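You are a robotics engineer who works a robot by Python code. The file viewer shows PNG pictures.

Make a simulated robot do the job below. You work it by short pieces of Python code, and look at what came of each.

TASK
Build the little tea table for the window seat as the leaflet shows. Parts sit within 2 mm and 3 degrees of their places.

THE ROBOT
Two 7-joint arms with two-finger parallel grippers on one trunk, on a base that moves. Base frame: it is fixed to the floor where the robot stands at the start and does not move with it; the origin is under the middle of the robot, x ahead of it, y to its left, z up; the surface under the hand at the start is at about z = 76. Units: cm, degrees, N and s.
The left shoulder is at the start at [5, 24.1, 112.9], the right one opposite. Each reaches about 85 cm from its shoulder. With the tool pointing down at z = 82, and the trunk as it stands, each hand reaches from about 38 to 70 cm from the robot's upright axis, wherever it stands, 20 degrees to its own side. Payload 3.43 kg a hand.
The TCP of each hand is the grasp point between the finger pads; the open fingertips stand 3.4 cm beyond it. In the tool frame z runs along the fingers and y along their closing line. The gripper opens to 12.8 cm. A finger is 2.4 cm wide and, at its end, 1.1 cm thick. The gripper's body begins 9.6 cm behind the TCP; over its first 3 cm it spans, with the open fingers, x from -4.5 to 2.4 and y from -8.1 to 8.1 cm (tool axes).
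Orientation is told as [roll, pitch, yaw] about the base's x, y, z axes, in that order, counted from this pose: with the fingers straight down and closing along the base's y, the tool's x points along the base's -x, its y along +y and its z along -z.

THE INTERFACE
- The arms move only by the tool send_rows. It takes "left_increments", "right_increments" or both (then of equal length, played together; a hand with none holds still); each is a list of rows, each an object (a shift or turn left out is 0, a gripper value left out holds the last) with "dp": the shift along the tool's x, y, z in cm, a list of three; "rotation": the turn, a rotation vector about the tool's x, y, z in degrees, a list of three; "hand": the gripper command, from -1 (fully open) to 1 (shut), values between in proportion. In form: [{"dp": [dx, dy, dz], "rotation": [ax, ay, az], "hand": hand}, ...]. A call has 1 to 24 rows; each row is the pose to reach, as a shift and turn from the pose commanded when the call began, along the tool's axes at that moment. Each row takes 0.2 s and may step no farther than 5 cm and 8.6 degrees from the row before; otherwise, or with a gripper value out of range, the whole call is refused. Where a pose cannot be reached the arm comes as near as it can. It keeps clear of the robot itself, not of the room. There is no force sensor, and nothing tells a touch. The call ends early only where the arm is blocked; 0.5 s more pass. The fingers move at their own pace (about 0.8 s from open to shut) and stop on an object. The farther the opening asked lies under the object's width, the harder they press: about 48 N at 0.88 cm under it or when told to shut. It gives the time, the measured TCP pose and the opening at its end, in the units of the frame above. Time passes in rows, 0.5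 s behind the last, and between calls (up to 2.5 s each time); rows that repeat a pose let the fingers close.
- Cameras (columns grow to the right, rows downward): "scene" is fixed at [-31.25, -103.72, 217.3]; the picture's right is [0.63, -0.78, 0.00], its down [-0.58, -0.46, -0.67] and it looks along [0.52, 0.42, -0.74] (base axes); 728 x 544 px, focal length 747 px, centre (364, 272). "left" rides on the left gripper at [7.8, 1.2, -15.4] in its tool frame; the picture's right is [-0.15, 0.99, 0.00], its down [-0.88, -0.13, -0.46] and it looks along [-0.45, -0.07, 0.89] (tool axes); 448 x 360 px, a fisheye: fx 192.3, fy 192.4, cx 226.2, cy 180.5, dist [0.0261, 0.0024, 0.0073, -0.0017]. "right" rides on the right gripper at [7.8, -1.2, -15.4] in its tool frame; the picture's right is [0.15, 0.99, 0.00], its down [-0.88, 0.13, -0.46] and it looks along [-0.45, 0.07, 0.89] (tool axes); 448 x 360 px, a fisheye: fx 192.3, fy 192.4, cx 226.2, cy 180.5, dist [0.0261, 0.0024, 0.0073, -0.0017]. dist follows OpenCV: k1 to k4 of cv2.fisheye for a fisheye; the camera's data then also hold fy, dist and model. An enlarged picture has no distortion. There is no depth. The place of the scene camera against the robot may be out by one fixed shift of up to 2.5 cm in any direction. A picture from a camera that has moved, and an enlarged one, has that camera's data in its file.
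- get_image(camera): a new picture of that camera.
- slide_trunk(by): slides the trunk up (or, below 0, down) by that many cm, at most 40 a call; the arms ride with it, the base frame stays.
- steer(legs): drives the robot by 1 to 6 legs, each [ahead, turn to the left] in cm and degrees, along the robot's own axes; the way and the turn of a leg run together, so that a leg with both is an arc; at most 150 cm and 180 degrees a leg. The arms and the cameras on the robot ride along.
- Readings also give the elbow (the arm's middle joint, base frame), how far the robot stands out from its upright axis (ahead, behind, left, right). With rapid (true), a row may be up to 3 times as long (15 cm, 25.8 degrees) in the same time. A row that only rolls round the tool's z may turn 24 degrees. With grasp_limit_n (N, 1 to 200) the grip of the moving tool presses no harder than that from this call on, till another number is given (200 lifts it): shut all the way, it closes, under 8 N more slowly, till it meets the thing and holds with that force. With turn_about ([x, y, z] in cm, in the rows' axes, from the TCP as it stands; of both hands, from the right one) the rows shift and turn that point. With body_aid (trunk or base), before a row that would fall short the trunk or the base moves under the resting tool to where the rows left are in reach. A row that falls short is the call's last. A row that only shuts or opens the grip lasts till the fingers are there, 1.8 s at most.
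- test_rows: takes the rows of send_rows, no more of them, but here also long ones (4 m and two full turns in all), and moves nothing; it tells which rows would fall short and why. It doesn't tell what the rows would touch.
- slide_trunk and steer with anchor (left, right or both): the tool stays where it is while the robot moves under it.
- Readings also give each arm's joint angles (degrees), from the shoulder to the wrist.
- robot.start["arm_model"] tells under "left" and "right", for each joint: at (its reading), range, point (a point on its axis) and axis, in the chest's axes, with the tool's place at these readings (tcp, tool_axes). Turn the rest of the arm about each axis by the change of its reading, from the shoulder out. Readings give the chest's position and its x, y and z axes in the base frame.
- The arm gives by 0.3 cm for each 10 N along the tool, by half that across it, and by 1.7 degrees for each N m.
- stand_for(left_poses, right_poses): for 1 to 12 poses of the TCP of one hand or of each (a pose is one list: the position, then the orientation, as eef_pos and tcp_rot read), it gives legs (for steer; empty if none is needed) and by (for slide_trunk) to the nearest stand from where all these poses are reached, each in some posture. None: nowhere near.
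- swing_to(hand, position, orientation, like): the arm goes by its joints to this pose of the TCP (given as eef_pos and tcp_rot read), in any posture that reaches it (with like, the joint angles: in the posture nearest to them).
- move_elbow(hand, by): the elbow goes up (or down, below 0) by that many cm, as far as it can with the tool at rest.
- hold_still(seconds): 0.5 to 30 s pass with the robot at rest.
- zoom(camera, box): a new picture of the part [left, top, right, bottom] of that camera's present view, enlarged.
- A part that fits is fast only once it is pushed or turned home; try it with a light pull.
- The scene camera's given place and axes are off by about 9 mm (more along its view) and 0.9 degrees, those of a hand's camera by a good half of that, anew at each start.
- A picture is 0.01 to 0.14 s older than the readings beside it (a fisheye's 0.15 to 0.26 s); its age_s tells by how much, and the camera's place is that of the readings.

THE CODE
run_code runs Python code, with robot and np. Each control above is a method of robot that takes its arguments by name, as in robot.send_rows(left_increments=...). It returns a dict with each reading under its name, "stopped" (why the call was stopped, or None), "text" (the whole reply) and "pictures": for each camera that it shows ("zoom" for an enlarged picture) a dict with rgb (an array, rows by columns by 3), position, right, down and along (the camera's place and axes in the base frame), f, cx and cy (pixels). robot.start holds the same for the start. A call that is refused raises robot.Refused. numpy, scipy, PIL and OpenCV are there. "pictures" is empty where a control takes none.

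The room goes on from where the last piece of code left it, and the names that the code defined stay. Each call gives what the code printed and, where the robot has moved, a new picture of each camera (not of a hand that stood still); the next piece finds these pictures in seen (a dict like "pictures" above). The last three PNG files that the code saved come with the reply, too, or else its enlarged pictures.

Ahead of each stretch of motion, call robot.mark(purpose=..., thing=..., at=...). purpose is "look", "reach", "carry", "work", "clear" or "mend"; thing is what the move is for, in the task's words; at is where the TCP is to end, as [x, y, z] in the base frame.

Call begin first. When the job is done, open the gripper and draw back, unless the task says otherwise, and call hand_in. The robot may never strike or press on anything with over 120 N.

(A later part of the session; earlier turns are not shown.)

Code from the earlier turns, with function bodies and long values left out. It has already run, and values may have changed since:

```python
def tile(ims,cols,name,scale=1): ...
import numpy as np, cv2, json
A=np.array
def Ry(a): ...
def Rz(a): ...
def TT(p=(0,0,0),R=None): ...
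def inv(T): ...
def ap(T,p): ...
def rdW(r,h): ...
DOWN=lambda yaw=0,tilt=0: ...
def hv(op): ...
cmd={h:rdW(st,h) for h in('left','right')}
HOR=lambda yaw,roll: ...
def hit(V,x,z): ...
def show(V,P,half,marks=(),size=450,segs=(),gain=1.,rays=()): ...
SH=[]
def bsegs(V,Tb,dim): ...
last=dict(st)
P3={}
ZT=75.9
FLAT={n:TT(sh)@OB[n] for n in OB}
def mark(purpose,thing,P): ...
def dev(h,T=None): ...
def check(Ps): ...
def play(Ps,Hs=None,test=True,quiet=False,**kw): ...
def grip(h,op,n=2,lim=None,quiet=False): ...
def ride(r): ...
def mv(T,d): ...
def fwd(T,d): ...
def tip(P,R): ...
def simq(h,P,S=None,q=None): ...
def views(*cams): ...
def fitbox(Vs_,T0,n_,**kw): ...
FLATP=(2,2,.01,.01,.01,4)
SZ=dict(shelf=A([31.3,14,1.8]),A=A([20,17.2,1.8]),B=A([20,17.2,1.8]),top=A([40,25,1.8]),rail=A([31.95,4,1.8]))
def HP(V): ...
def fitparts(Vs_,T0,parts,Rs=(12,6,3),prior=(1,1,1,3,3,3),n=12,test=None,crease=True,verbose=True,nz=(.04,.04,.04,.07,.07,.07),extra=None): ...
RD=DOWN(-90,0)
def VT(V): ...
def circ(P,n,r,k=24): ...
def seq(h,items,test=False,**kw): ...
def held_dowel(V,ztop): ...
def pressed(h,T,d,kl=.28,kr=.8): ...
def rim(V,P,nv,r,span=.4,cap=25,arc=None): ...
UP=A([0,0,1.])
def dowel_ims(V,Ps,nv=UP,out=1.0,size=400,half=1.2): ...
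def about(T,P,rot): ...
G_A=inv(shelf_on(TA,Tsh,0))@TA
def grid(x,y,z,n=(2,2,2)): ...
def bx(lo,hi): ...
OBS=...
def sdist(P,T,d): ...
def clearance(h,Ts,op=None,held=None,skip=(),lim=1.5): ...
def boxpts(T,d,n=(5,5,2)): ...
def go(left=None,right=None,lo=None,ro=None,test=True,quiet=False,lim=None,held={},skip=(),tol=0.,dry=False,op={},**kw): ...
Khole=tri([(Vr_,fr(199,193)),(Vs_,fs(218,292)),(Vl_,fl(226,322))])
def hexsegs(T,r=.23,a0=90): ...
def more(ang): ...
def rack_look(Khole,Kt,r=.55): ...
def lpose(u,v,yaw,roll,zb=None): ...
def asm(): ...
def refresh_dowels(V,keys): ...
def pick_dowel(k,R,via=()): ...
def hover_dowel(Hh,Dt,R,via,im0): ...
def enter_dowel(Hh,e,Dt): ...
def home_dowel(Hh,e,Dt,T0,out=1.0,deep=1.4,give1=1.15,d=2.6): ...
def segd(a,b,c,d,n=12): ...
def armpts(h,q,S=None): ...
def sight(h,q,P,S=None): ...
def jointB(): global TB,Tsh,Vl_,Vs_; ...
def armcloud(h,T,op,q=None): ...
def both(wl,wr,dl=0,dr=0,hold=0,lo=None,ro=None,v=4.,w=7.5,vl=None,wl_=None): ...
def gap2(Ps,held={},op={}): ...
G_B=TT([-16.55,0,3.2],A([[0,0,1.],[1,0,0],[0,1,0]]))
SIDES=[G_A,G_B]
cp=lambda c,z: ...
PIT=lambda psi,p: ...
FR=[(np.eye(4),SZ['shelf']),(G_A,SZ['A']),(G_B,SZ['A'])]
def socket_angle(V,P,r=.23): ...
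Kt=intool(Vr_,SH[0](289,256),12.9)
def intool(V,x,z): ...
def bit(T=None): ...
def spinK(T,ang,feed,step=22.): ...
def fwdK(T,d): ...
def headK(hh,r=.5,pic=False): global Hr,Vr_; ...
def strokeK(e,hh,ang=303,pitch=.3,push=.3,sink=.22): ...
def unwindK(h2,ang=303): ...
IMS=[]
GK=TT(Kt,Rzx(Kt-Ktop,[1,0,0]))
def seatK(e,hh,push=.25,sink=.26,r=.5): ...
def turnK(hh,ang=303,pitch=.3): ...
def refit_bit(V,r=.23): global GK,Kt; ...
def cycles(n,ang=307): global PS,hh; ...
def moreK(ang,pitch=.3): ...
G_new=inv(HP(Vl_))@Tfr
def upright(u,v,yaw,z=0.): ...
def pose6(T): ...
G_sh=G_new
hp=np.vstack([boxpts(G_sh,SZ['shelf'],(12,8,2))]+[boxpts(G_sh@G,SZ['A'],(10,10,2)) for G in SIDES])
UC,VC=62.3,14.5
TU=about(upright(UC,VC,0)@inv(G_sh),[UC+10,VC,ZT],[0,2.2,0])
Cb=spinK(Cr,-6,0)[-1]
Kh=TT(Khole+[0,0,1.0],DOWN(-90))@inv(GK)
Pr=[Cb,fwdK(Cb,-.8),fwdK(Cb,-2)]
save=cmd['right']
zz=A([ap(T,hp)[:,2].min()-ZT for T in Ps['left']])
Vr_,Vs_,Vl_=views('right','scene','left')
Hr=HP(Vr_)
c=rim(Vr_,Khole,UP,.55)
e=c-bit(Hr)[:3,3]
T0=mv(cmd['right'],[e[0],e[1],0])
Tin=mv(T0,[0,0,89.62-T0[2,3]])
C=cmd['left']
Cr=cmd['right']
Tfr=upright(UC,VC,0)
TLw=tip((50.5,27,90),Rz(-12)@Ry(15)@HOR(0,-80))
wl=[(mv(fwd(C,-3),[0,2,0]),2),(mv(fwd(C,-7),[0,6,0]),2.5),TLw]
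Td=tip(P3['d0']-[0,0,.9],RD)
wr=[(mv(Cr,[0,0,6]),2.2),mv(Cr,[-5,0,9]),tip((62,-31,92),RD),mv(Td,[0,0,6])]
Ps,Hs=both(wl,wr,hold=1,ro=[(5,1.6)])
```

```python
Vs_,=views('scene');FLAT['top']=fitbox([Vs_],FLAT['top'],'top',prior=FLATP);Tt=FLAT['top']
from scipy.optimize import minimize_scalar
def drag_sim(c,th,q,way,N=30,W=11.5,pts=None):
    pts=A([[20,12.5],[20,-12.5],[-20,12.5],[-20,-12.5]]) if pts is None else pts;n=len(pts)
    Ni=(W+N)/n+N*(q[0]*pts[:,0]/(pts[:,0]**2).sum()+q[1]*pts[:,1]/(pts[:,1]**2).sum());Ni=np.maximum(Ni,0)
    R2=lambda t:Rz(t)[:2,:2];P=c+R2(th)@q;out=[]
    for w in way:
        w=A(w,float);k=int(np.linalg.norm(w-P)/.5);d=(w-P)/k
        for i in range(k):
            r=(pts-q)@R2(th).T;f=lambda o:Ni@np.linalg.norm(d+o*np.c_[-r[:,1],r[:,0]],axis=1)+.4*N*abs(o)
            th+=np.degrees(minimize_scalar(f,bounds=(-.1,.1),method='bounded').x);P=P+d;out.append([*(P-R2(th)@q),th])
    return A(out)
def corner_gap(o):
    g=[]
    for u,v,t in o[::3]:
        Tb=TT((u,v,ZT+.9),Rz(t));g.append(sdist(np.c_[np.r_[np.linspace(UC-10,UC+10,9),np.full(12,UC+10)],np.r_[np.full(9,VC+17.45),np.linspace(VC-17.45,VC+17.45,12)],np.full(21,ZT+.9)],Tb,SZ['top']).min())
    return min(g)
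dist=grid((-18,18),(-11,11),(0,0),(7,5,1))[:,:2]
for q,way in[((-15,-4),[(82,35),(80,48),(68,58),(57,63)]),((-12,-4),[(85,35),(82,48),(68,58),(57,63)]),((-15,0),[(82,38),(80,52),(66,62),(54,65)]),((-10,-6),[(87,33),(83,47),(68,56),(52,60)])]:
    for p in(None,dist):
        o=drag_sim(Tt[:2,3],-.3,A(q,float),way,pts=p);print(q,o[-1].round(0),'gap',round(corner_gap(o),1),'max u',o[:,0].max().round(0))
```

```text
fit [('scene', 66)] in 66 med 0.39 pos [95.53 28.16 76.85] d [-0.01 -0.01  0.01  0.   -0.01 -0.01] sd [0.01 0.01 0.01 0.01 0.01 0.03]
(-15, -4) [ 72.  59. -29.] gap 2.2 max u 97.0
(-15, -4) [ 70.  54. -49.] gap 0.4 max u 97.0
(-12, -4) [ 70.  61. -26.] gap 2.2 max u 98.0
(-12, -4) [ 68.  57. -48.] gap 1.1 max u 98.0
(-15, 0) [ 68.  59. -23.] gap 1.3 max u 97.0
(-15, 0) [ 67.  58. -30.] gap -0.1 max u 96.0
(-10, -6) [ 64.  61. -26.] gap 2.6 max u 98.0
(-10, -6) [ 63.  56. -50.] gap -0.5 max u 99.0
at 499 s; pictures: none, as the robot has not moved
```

```python
C=cmd['left'];Cr=cmd['right']
wl=[(mv(fwd(C,-3),[0,2,0]),2),(mv(fwd(C,-7),[0,5.5,0]),2.5),tip((50,25,92),Rz(-5)@Ry(20)@HOR(0,-75)),tip((54,32,103),Ry(55)@HOR(0,-25))]
Td=tip(P3['d0']-[0,0,.9],RD)
wr=[(mv(Cr,[0,0,6]),2.2),mv(Cr,[-7,1,9]),tip((61,-29,92),RD),mv(Td,[0,0,5])]
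Ps,Hs=both(wl,wr,hold=1,ro=[(4,1.6)]);print(check(Ps),clearance('left',Ps['left'],4.8),clearance('right',Ps['right'][:7],9.6),clearance('right',Ps['right'][7:],6))
mark('reach','dowel',Td);play(Ps,Hs)
Vs_,Vr_,Vl_=views('scene','right','left');refresh_dowels(Vr_,['d0','d1','d2','d6','d7'])
Tfr=fitparts([Vs_,Vl_],Tfr,FR,Rs=(16,8,3),prior=(.5,.5,.05,.05,.05,2))
HA=[ap(Tfr@G_A,[x,8.6,0]) for x in(6.5,0,-6.5)];HB=[ap(Tfr@G_B,[x,8.6,0]) for x in(6.5,0,-6.5)];print(A(HA),A(HB))
tile([show(Vs_,h,1.5,size=300,segs=circ(h,UP,.4)) for h in HA+HB]+[show(Vl_,h,1.5,size=300,segs=circ(h,UP,.4)) for h in HA],3,'b.png')
```

```text
['left hand would fall short: row 9, 10, 11, 12, 13, 14, 15, 16, 17, 18 (row 9: joint 4 at its end (1 is at the shoulder); short by 1.3 cm and 4.0 degrees; another posture of the arm reaches the last pose; with body_aid the robot looks for a place from which the rows are in reach)', 'every row is in reach'] {'finger/shelf': (0.91, 1, 18), 'body/table': (1.02, 0, 18)} {'finger/tkey': (0.89, 0, 7)} {}
Traceback (most recent call last):
  File "code157", line 6, in <module>
    mark('reach','dowel',Td);play(Ps,Hs)
                             ~~~~^^^^^^^
RuntimeError: ['left hand would fall short: row 9, 10, 11, 12, 13, 14, 15, 16, 17, 18 (row 9: joint 4 at its end (1 is at the shoulder); short by 1.3 cm and 4.0 degrees; another posture of the arm reaches the last pose; with body_aid the robot looks for a place from which the rows are in reach)', 'every row is in reach']
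at 499 s; pictures: scene
```

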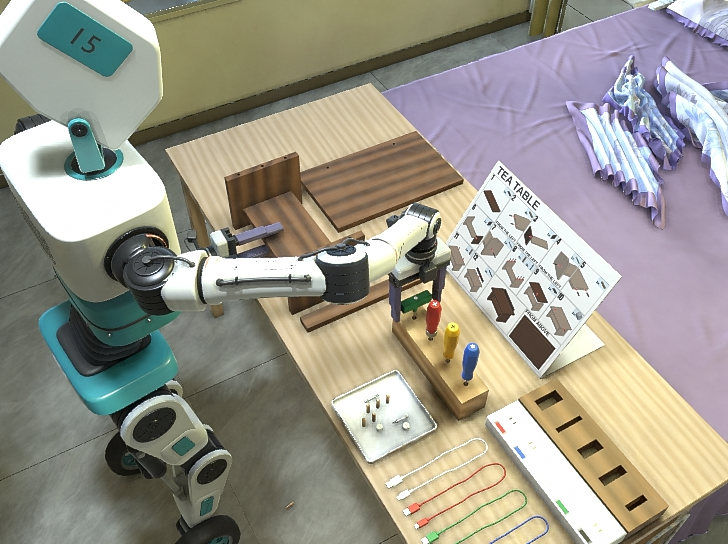

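```python
wl=[(mv(fwd(C,-3),[0,2,0]),2),(mv(fwd(C,-6.5),[0,4.5,0]),2.5),tip((54,22,89),Ry(10)@HOR(0,-80)),tip((62,28,100),Rz(5)@Ry(40)@HOR(0,-40)),tip((62,48,100),Rz(22)@Ry(70)@HOR(0,0))]
Ps,Hs=both(wl,wr,hold=1,ro=[(4,1.6)],lo=[(12,7)]);print(check(Ps),clearance('left',Ps['left'],4.8),simq('left',Ps['left'])[::3].round(0))
assert min(v[0] for v in clearance('left',Ps['left'],4.8).values())>.3
mark('reach','dowel',Td);play(Ps,Hs)
Vs_,Vr_,Vl_=views('scene','right','left');refresh_dowels(Vr_,['d0','d1','d2','d6','d7'])
Tfr=fitparts([Vs_,Vl_],Tfr,FR,Rs=(16,8,3),prior=(.5,.5,.05,.05,.05,2))
HA=[ap(Tfr@G_A,[x,8.6,0]) for x in(6.5,0,-6.5)];HB=[ap(Tfr@G_B,[x,8.6,0]) for x in(6.5,0,-6.5)];print(A(HA),A(HB))
tile([show(Vs_,h,1.5,size=300,segs=circ(h,UP,.4)) for h in HA+HB]+[show(Vl_,h,1.5,size=300,segs=circ(h,UP,.4)) for h in HA],3,'b.png')
```

```text
['every row is in reach', 'every row is in reach'] {'finger/shelf': (0.91, 1, 20), 'body/table': (1.02, 0, 20)} [[  -9.   19.  -48.   95.  -99.  -42.   21.    2.   33.  -30.   42.]
 [ -19.   26.  -44.  102. -104.  -42.   26.   -3.   36.  -28.   42.]
 [ -15.   37.  -46.  130.  -58.  -50.  -28.   -0.   41.  -25.   14.]
 [   9.   42.  -44.  142.  -13.  -73.  -66.   10.   44.  -23.    2.]
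 [  34.   42.  -38.  137.   23.  -95.  -89.   20.   44.  -19.    7.]
 [  43.   52.  -30.  120.   51.  -98. -116.   20.   48.  -13.   17.]
 [  59.   58.  -42.  103.   63.  -99. -134.   21.   50.   -8.   16.]]
L t 503.5 tip [ 62.  48. 100.] dev [-0.09  0.05 -0.2   0.09  0.04  0.03] cam  op 6.97 q [53, 55, -35, 104, 59, -103, -136]
R t 503.5 tip [ 59.57 -35.26  83.53] dev [ 0.03  0.05  0.07 -0.1  -0.2  -0.1 ] cam  op 1.59 q [100, 77, -123, 101, -93, 66, -58]
d0 [0.08 0.07] 0.25; d1 [0.08 0.07] 0.25; d2 [0.09 0.05] 0.26; d6 [0.07 0.04] 0.26; d7 [0.07 0.04] 0.25; 
fit [('scene', 151), ('left', 76)] in 223 med 0.46 pos [62.38 14.48 81.44] d [ 0.08 -0.02  0.09 -0.01 -0.01  0.57] sd [0.02 0.04 0.04 0.02 0.03 0.01] [-0.03  0.2  -0.12 -0.05  0.1  -0.01]
[[68.7  31.06 93.24]
 [62.2  31.01 93.24]
 [55.7  30.95 93.24]] [[56.04 -2.13 93.24]
 [62.54 -2.07 93.25]
 [69.04 -2.01 93.25]]
at 503 s; pictures: scene, right, left, b.png
```

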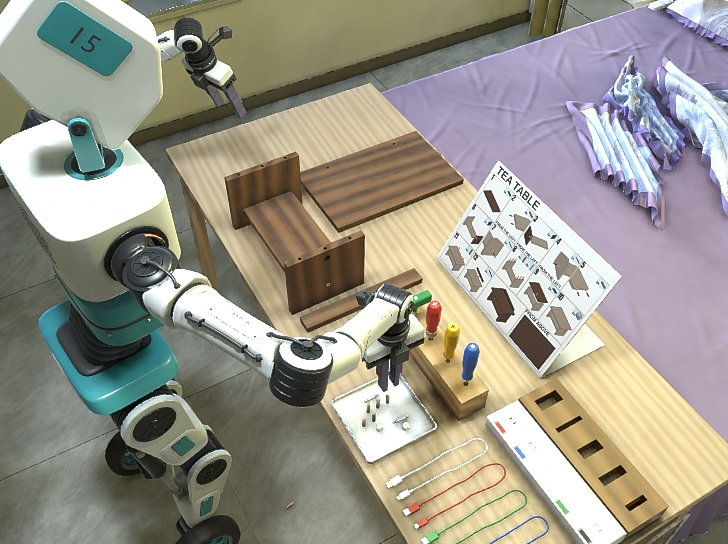

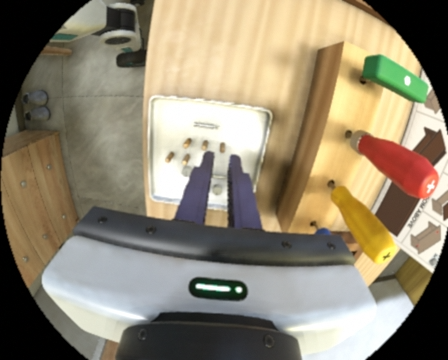

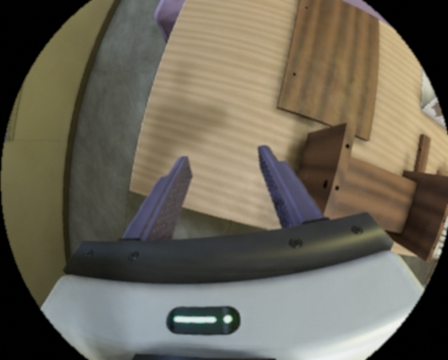

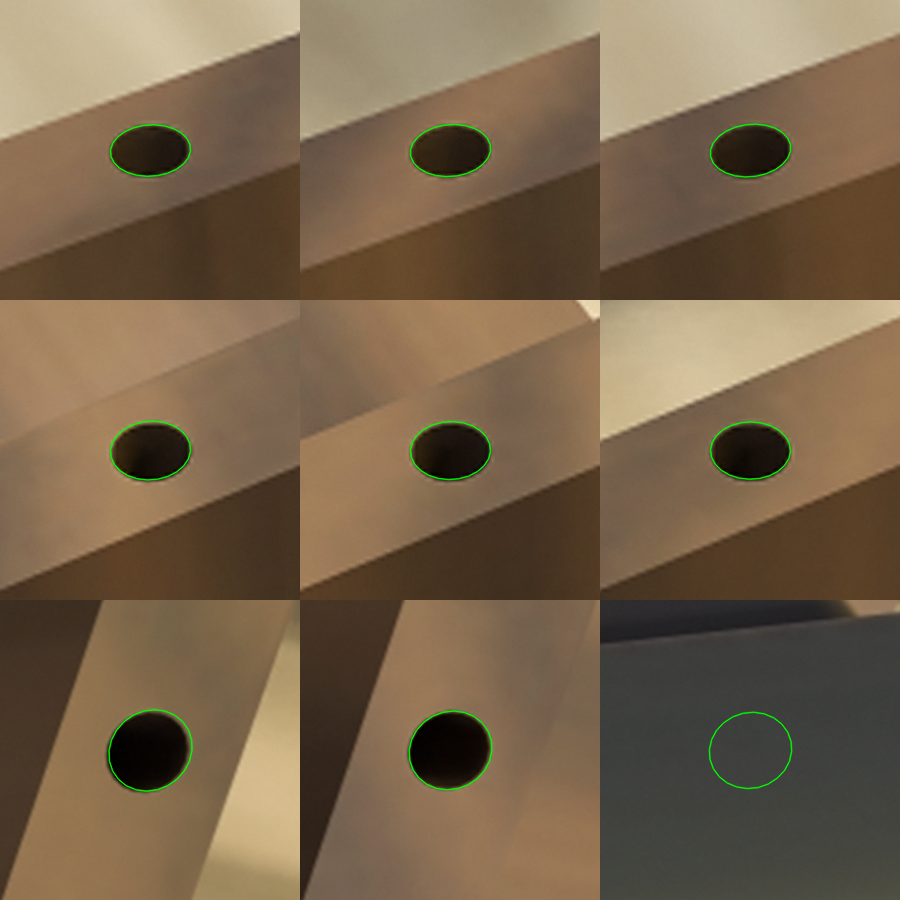

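```python
OBS.update(shelf=(Tfr,SZ['shelf']),A=(Tfr@G_A,SZ['A']),B=(Tfr@G_B,SZ['A']))
for k in('d0','d1','d2','d6','d7'):P3[k]=P3[k]+[.06,.04,0]
open('lib.py','a').write('''
def aim3(Hh,Dt,h='right',G=None):
    """hole from the dowel's tip, in the work frame"""
    global Vr_,Hr
    Vr_,=views(h);Hr=HP(Vr_);Pr=rim(Vr_,Hh,UP,.4,span=.35);e=Pr-ap(Hr,Dt);print('  hole from tip',e,'score',round(float(rim.sc),2),'hole',Pr[:2])
    ax=Hr[:3,:3]@DAX;IMS.append(show(Vr_,Hh+[0,0,.5],1.2,size=330,segs=circ(Pr,UP,.4)+circ(ap(Hr,Dt-.12*DAX),ax,.4)+circ(ap(Hr,Dt-3*DAX),ax,.28),gain=1.7));return e
def over_hole(Hh,Dt,R,via,h='right'):
    Th=TT(Hh+[0,0,.6]-R@Dt,R);mark('carry','dowel',TT(Hh-[0,0,.6]-R@Dt))
    go(**{h:[(mv(cmd[h],[0,0,3]),2.5),mv(cmd[h],[0,0,8])]+list(via)+[mv(Th,[0,-1.5,3.5]),(Th,1.2)]},held={h:[Dt]},hold=3,quiet=True)
    e=aim3(Hh,Dt,h)
    if np.hypot(*e[:2])>.09:
        seq(h,[(mv(cmd[h],[.85*e[0],.85*e[1],e[2]+.35]),2,None),(None,2,None)],quiet=True);e=aim3(Hh,Dt,h)
    return e
def push_in(Hh,e,Dt,depth=.9,h='right'):
    T0=mv(cmd[h],[.8*e[0],.8*e[1],e[2]]);mark('work','dowel',mv(T0,[0,0,-2]));d0=dev(h,Hr)[2]
    seq(h,[(mv(T0,[0,0,.15]),1,None),(mv(T0,[0,0,-.15]),2,None),(mv(T0,[0,0,-depth]),3,None),(None,1,None)],quiet=True)
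    V,=views(h);H=HP(V);dz=dev(h,H)[2]-d0;print('  entered: give',round(dz,2))
    IMS.append(show(V,Hh+[0,0,.9],1.3,size=330,segs=circ(ap(H,Dt-3*DAX),H[:3,:3]@DAX,.28),gain=1.7))
    return T0,dz
def press_home(Hh,T0,Dt,out=1.0,deep=1.3,give1=1.0,d=2.7,h='right'):
    Tin=mv(T0,[0,0,-deep]);R=T0[:3,:3];P=ap(T0,Dt);ab=lambda z:tip(P+[0,0,z],R)
    seq(h,[(pressed(h,Tin,give1,kl=.1,kr=.5),4,None),(Tin,2,None),(None,1,1.5),(ab(3-deep+.9),2,None),(None,1,0),(ab(3-deep+.1),1,None),(pressed(h,ab(out+.1),d,kl=.12,kr=.7),7,None),(None,1,None)],quiet=True)
    V,=views(h);H=HP(V);print('  pressed: give',round(dev(h,H)[2],2),'fingertips from hole',ap(H,[0,0,3.4])-Hh)
    return ab
DAX=A([0,0,1.])
''');src=open('lib.py').read();exec(src[src.rindex('def aim3'):])
IMS.clear();P=P3['d0'];Tg=tip(P-[0,0,.9],RD)
def grab_dowel(k,R,via=()):
    P=P3[k];Tg=tip(P-[0,0,.9],R);mark('reach','dowel',Tg)
    go(right=list(via)+[(Tg,1.4)],ro=1.6,quiet=True,op={'right':1.6});grip('right',0,quiet=True)
    V,=views('right');H=HP(V);q=ap(inv(H),P);dx=held_dowel(V,q[2]);print('dowel top in tool: from map',q,'seen x',round(dx,2),'op',last['right_opening'])
    assert .5<last['right_opening']<.8
    IMS.append(show(V,ap(H,[0,0,3.3]),1.5,size=330,segs=circ(ap(H,[dx,0,q[2]]),H[:3,2],.28),gain=1.8))
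    return A([dx,.015,q[2]+3.])
Dt=grab_dowel('d0',RD);Hh=HB[2]
e=over_hole(Hh,Dt,RD,[tip((63,-18,98),RD)]);tile(IMS,4,'b.png')
```

```text
dowel top in tool: from map [ 0.03 -0.04  2.58] seen x -0.04 op 0.58
  hole from tip [-0.1   0.04 -0.56] score 0.36 hole [68.96 -1.94]
  hole from tip [-0.01  0.08 -0.4 ] score 0.4 hole [69.06 -1.94]
at 511 s; pictures: scene, right, b.png
```

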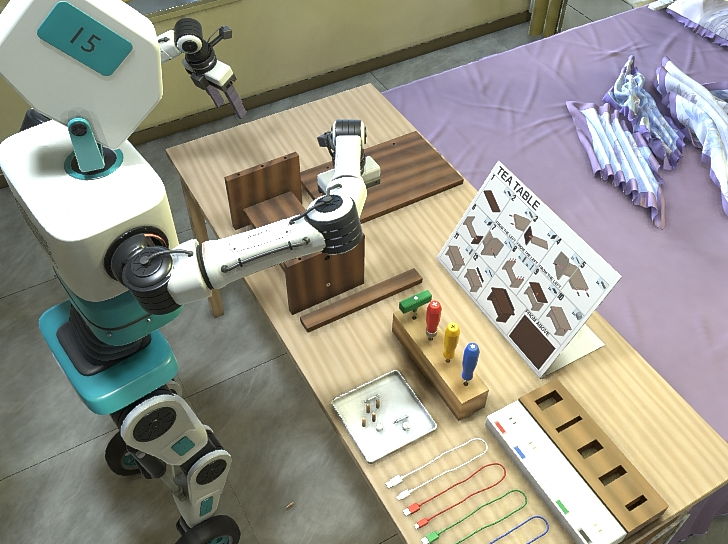

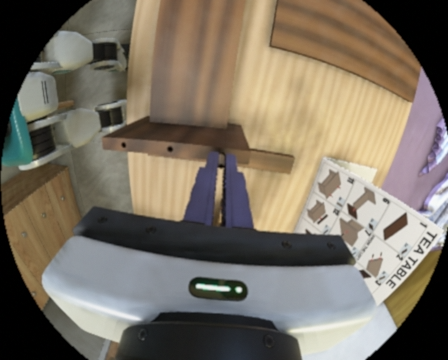

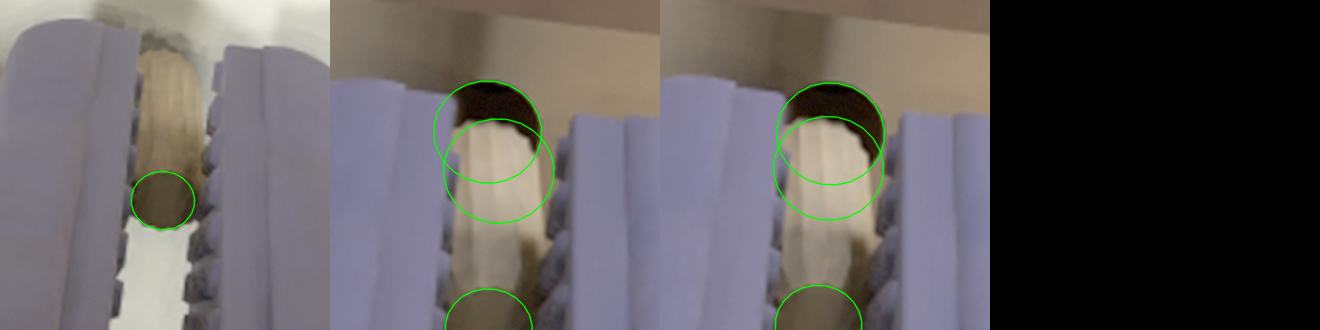

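```python
e[1]+=.03;T0,dz=push_in(Hh,e,Dt)
if dz<.6:ab=press_home(Hh,T0,Dt)
tile(IMS[-1:],1,'b.png')
```

```text
entered: give 0.34
  pressed: give 2.62 fingertips from hole [0.06 0.05 1.01]
at 518 s; pictures: scene, right, b.png
```

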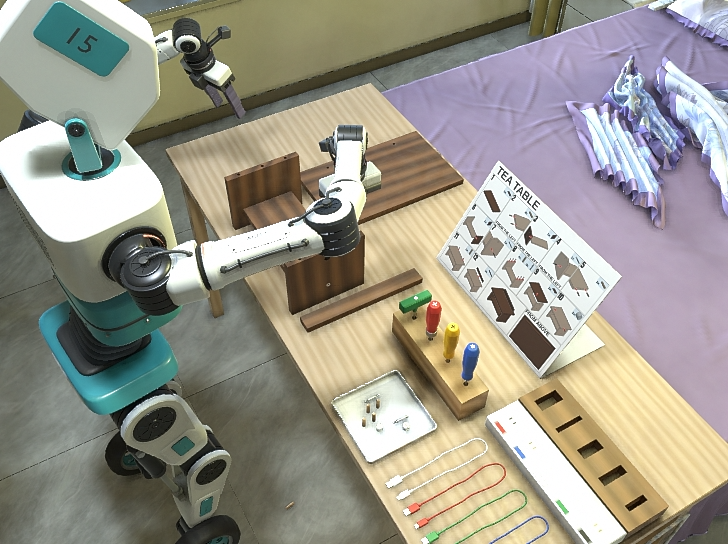

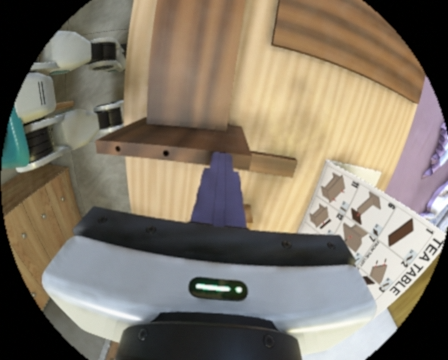

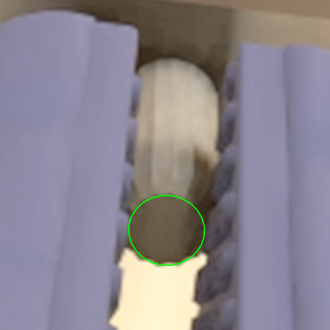

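```python
def to_tray(k,R,ab):
    Tg=tip(P3[k]-[0,0,.9],R);return [(ab(2.2),2.5),ab(4.5),tip((60,-19,96),R),mv(Tg,[0,1.5,7]),mv(Tg,[0,0,3])]
IMS.clear();Dt=grab_dowel('d1',RD,to_tray('d1',RD,ab));Hh=HB[0]
Vs_,=views('scene');IMS.extend(dowel_ims(Vs_,[HB[2]],size=330))
e=over_hole(Hh,Dt,RD,[tip((57,-18,98),RD)])
assert np.hypot(*e[:2])<.14 and rim.sc>.25
T0,dz=push_in(Hh,e,Dt)
if dz<.6:ab=press_home(Hh,T0,Dt)
tile(IMS,5,'b.png')
```

```text
dowel top in tool: from map [-0.1  -0.12  2.6 ] seen x 0.01 op 0.63
  hole from tip [-0.03  0.09 -0.75] score 0.51 hole [56.02 -2.1 ]
  hole from tip [-0.06 -0.04 -0.29] score 0.3 hole [56.01 -2.17]
  entered: give 0.29
  pressed: give 2.6 fingertips from hole [-0.21  0.19  0.9 ]
at 534 s; pictures: scene, right, b.png
```

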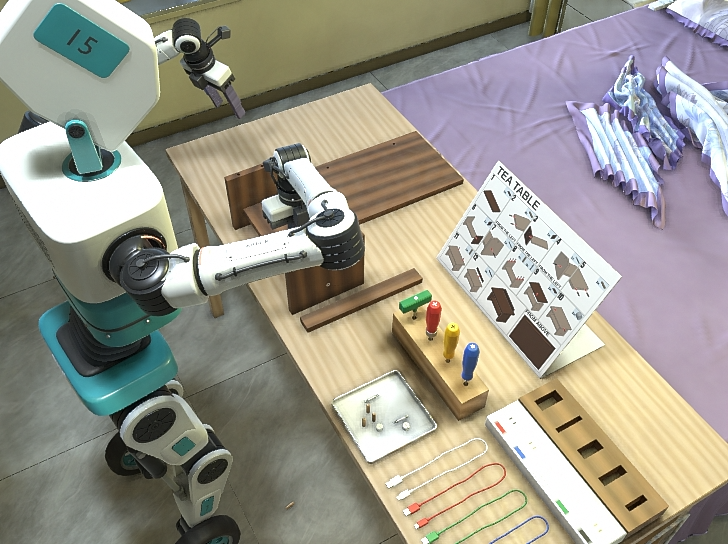

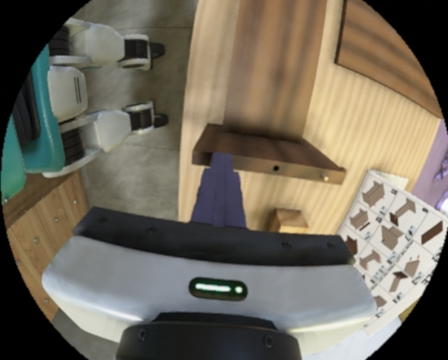

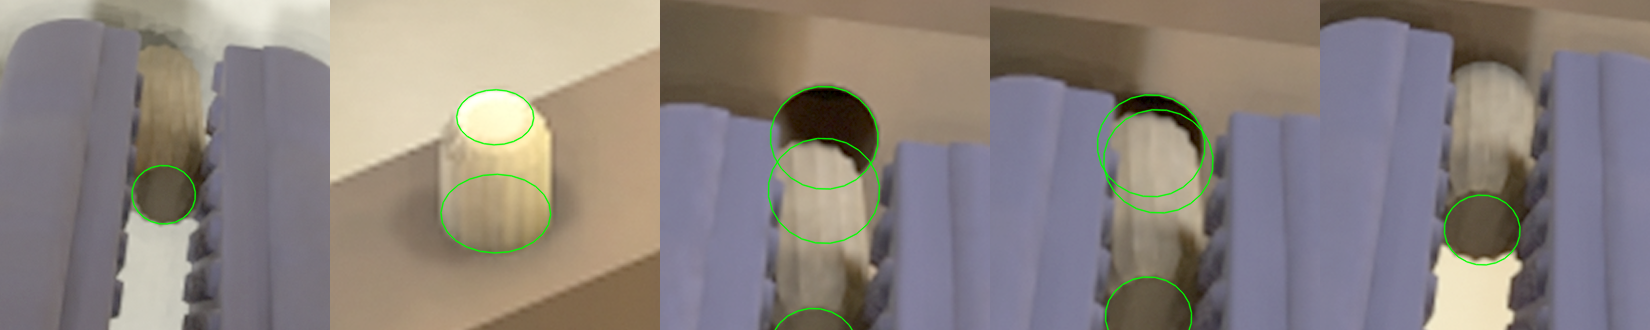

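```python
IMS.clear();Dt=grab_dowel('d2',RD,to_tray('d2',RD,ab))
Vs_,=views('scene');IMS.extend(dowel_ims(Vs_,[HB[0]],size=330))
mark('carry','dowel',tip((56,-27,101),RD))
go(right=[(mv(cmd['right'],[0,0,3]),2.5),mv(cmd['right'],[0,0,9]),tip((56,-27,101),RD)],quiet=True)
mark('reach','top',(82.5,24,81))
ride(robot.steer(legs=[[0,-22]]))
tile(IMS,5,'b.png')
```

```text
STOPPED stopped in row 1 (right hand): the arm was blocked; the commanded pose is now the measured one | time_s: 534.5
left_eef_pos: [74.05, 21.92, 103.15]
left_tcp_rot: [0.0, 20.0, -179.6]
left_opening: 6.97
left_joint angles: [53.7, 55.1, -34.8, 103.5, 59.1, -103.1, -136.4]
left_elbow: [46.63, 40.61, 112.05]
right_eef_pos: [51.48, -22.32, 97.45]
right_tcp_rot: [-0.8, -0.2, -111.7]
right_opening: 0.55
right_joint angles: [103.6, 32.2, -107.5, 110.1, -81.5, 76.9, -7.0]
right_elbow: [36.0, -47.14, 127.63]
right joints allow a turn about the tool's z of: [180.0, -160.0]
trunk travel left (down, up): 
R t 534.5 tip [ 54.8  -35.19  78.48] dev [ 1.28 33.29 15.57 -0.2   0.8  -0.2 ] cam  op 0.55 q [104, 32, -108, 110, -82, 77, -7]
Traceback (most recent call last):
  File "code162", line 1, in <module>
    IMS.clear();Dt=grab_dowel('d2',RD,to_tray('d2',RD,ab))
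                   ~~~~~~~~~~^^^^^^^^^^^^^^^^^^^^^^^^^^^^^
  File "code159", line 32, in grab_dowel
    go(right=list(via)+[(Tg,1.4)],ro=1.6,quiet=True,op={'right':1.6});grip('right',0,quiet=True)
    ~~^^^^^^^^^^^^^^^^^^^^^^^^^^^^^^^^^^^^^^^^^^^^^^^^^^^^^^^^^^^^^^^
RuntimeError: stopped
at 534 s; pictures: scene, right
```

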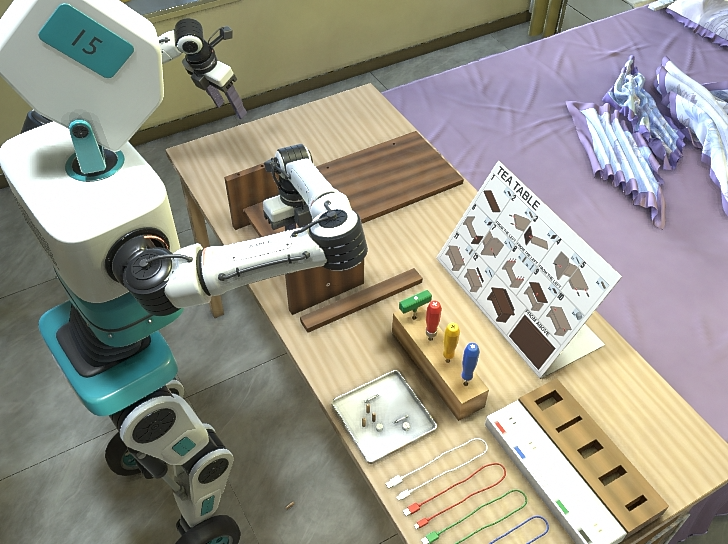

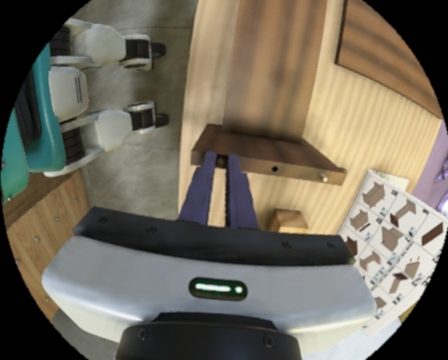

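```python
print(last['text'][-700:])
cmd['right']=rdW(last,'right')
def grab_dowel(k,R,via=()):
    P=P3[k];Tg=tip(P-[0,0,.9],R);mark('reach','dowel',Tg)
    go(right=list(via)+[(Tg,1.4)],ro=[(.35 if len(via) else 0,1.6)],quiet=True,op={'right':1.6});grip('right',0,quiet=True)
    V,=views('right');H=HP(V);q=ap(inv(H),P);dx=held_dowel(V,q[2]);print('dowel top in tool: from map',q,'seen x',round(dx,2),'op',last['right_opening'])
    assert .5<last['right_opening']<.8
    IMS.append(show(V,ap(H,[0,0,3.3]),1.5,size=330,segs=circ(ap(H,[dx,0,q[2]]),H[:3,2],.28),gain=1.8))
    return A([dx-.02,.015,q[2]+3.])
Tg=tip(P3['d2']-[0,0,.9],RD);mark('reach','dowel',Tg)
go(right=to_tray('d2',RD,ab),ro=[(.35,1.6)],hold=2)
IMS.clear();Vs_,Vr_=views('scene','right');IMS.extend(dowel_ims(Vs_,[HB[0],HB[2]],size=400));refresh_dowels(Vr_,['d2','d6','d7']);tile(IMS,5,'b.png')
```

```text
int angles: [53.7, 55.1, -34.8, 103.5, 59.1, -103.1, -136.4]
left_elbow: [46.63, 40.61, 112.05]
right_eef_pos: [51.48, -22.32, 97.45]
right_tcp_rot: [-0.8, -0.2, -111.7]
right_opening: 0.55
right_joint angles: [103.6, 32.2, -107.5, 110.1, -81.5, 76.9, -7.0]
right_elbow: [36.0, -47.14, 127.63]
right joints allow a turn about the tool's z of: [180.0, -160.0]
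trunk travel left (down, up): [-39.0, 1.1]
robot x, y, heading: [14.59, -1.74, -13.7]
stands out: [55.5, 28.0, 56.3, 45.5]
chest position: [14.52, -1.67, 121.71]
chest axes: [[0.9715, -0.237, 0.0005], [0.237, 0.9715, 0.0001], [-0.0006, 0.0, 1.0]]
stopped in row 1 (right hand): the arm was blocked; the commanded pose is now the measured one
R t 537.9 tip [ 54.8  -35.19  81.48] dev [ 0.01  0.17 -0.23  0.1   0.1   0.  ] cam  op 1.63 q [92, 84, -119, 109, -99, 65, -55]
d2 [-0.01  0.02] 0.22; d6 [-0.04  0.05] 0.25; d7 [ 0.12 -0.04] 0.3;
at 538 s; pictures: scene, right, b.png
```

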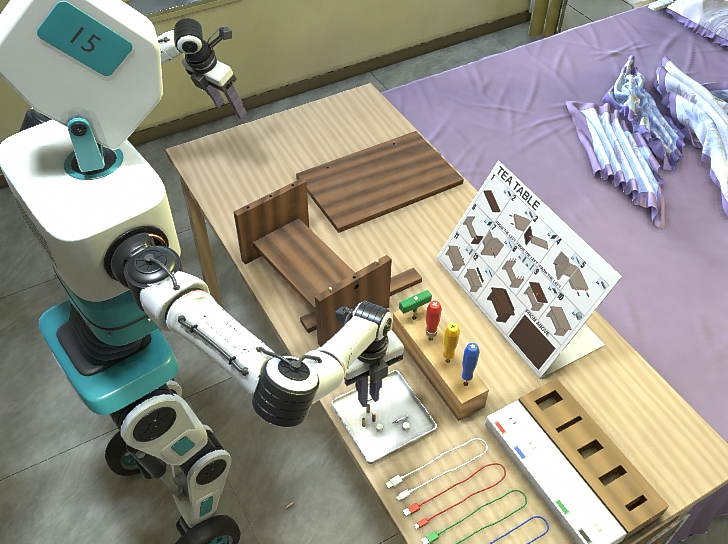

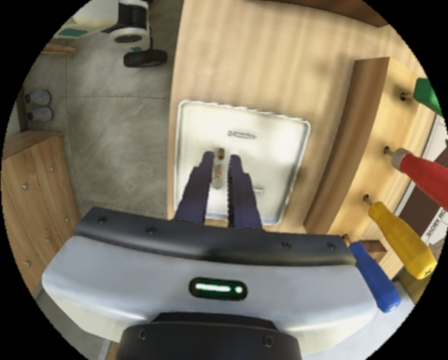

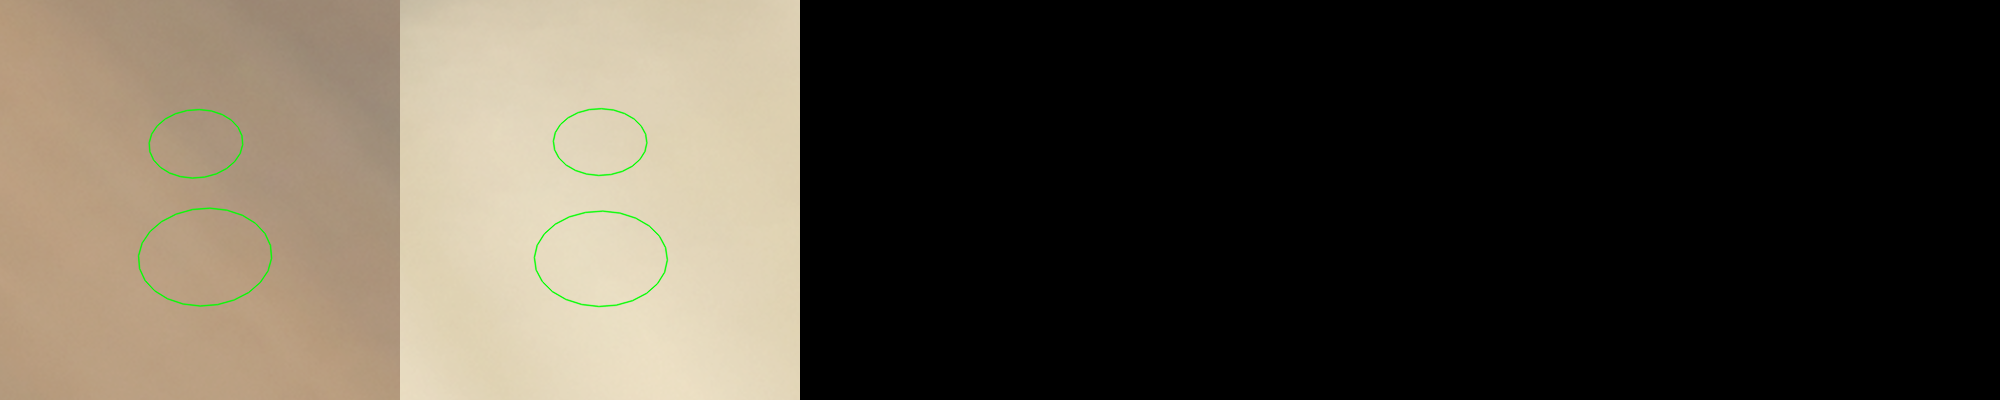

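```python
Vs_,Vr_,Vl_=views('scene','right','left')
tile([show(Vs_,A([60,-5,84]),32,size=1000,gain=1.2),show(Vl_,A([60,5,84]),30,size=1000,gain=1.2)],2,'b.png')
tile([show(Vs_,A([58,-38,77]),10,size=700),show(Vr_,A([58,-38,77]),10,size=700)],2,'c.png')
```

```text
at 538 s; pictures: b.png, c.png
```

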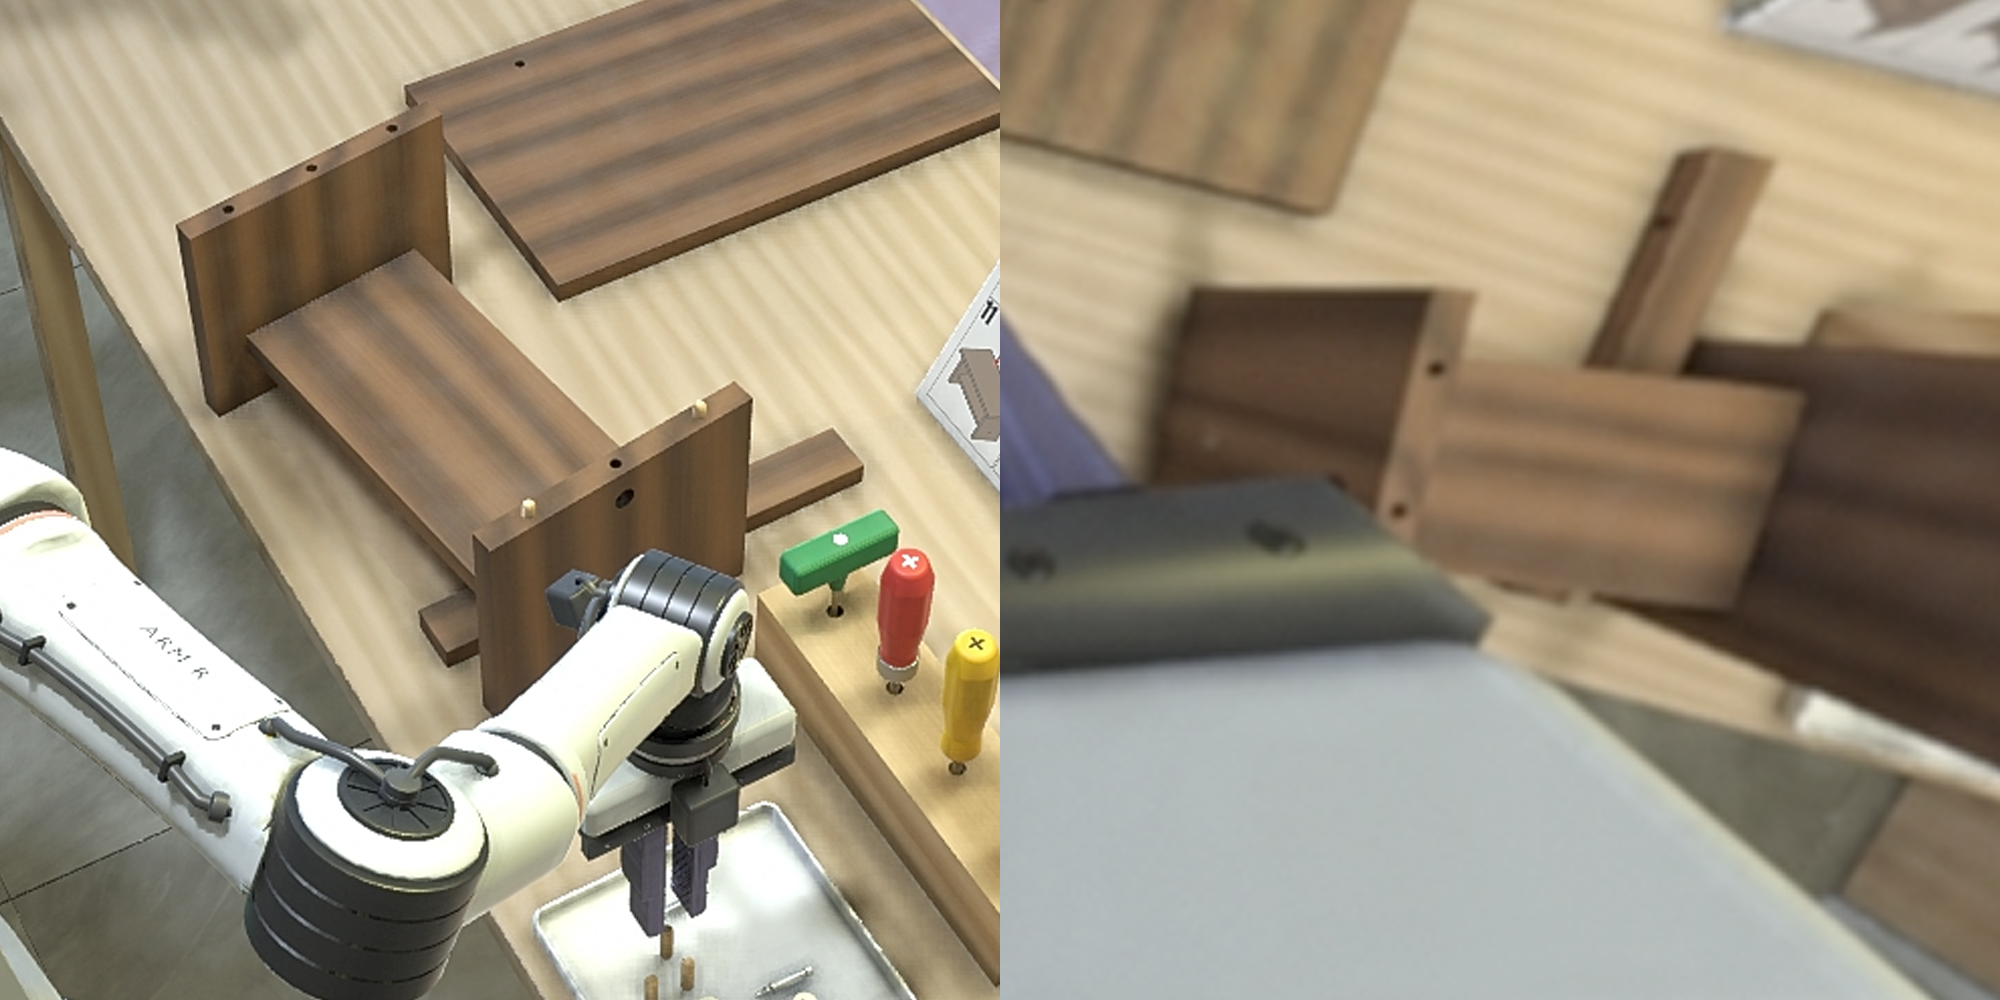

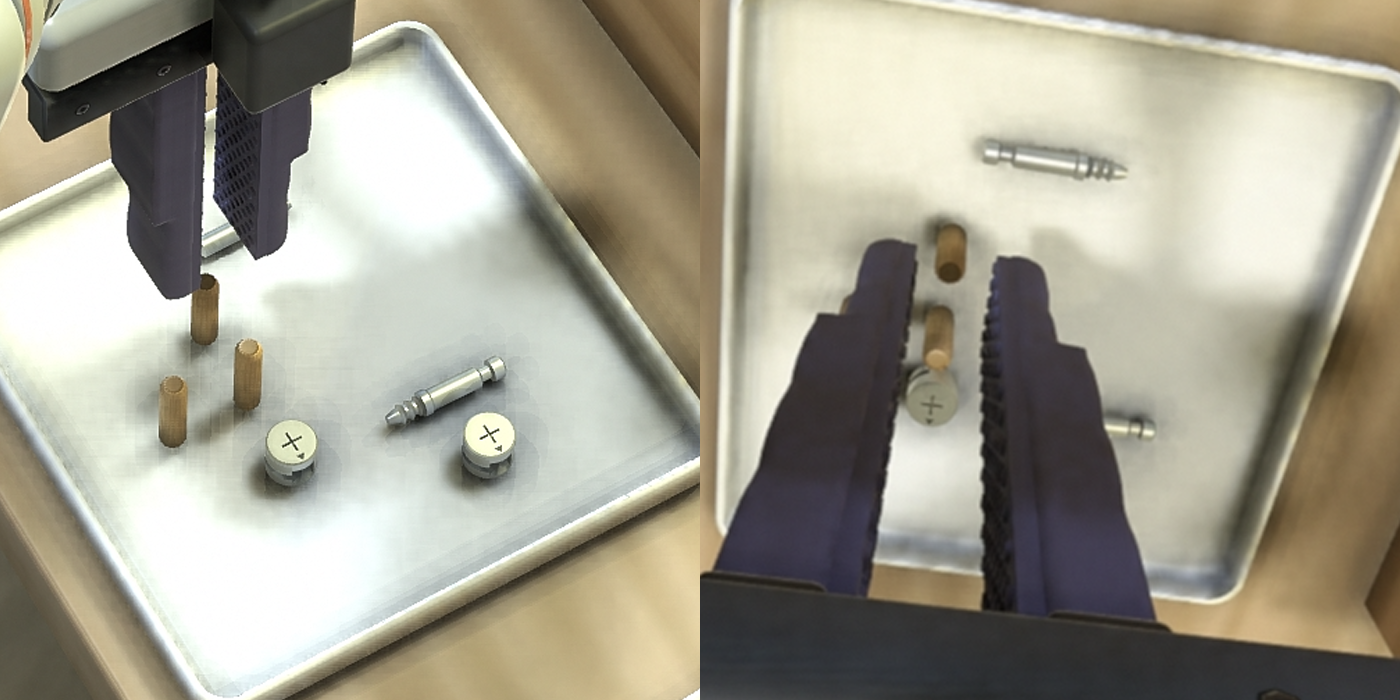

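```python
Vs_,Vr_,Vl_=views('scene','right','left');show(Vs_,A([60,-5,84]),32,size=1000);px=SH[0]
pa=[hit(Vs_,px(*p),93.24) for p in[(391,128),(228,209),(615,464)]];print(A(pa))
ma=(pa[0]+pa[1])/2;c=(ma+pa[2])/2;yw=np.degrees(np.arctan2(*(ma-pa[2])[1::-1]))-90;print(c,yw)
Tfr=fitparts([Vs_,Vl_],mv(upright(c[0],c[1],yw),[0,0,.08]),FR,Rs=(12,6,3),prior=(.5,.5,.05,.1,.1,2))
HA=[ap(Tfr@G_A,[x,8.6,0]) for x in(6.5,0,-6.5)];HB=[ap(Tfr@G_B,[x,8.6,0]) for x in(6.5,0,-6.5)];print(A(HA),A(HB))
FLAT['rail']=fitbox([Vs_,Vl_],FLAT['rail'],'rail',prior=FLATP,Rs=(8,4))
Hr=HP(Vr_)
tile(dowel_ims(Vs_,[HB[0],HB[2]],size=500)+[show(Vs_,ap(Hr,[0,0,-12]),14,size=900,segs=bsegs(Vs_,Hr@TT((0,0,-12.3)),A([4.8,12.6,5.4]))+bsegs(Vs_,Hr@TT((8,-1.16,-16.6)),A([5,4.6,4.8])))],2,'b.png')
```

```text
[[ 65.64  20.72  93.24]
 [ 52.81  18.85  93.24]
 [ 63.92 -13.01  93.24]]
[61.57  3.39 93.24] 8.1531180223012
fit [('scene', 131), ('left', 69)] in 186 med 0.53 pos [61.6   3.4  81.48] d [ 0.03  0.01  0.04 -0.   -0.03  0.  ] sd [0.01 0.03 0.04 0.02 0.03 0.02] [ 0.04  0.14 -0.1  -0.06  0.08 -0.  ]
[[65.67 20.68 93.28]
 [59.23 19.76 93.28]
 [52.8  18.85 93.27]] [[ 57.51 -13.9   93.28]
 [ 63.94 -12.98  93.28]
 [ 70.38 -12.06  93.28]]
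fit [('scene', 20), ('left', 28)] in 47 med 0.46 pos [69.32 -7.65 76.84] d [-0.03  0.02  0.   -0.    0.    0.67] sd [0.01 0.02 0.01 0.01 0.01 0.07] [ 0.04 -0.01  0.    0.01  0.09 -0.09]
at 538 s; pictures: b.png
```

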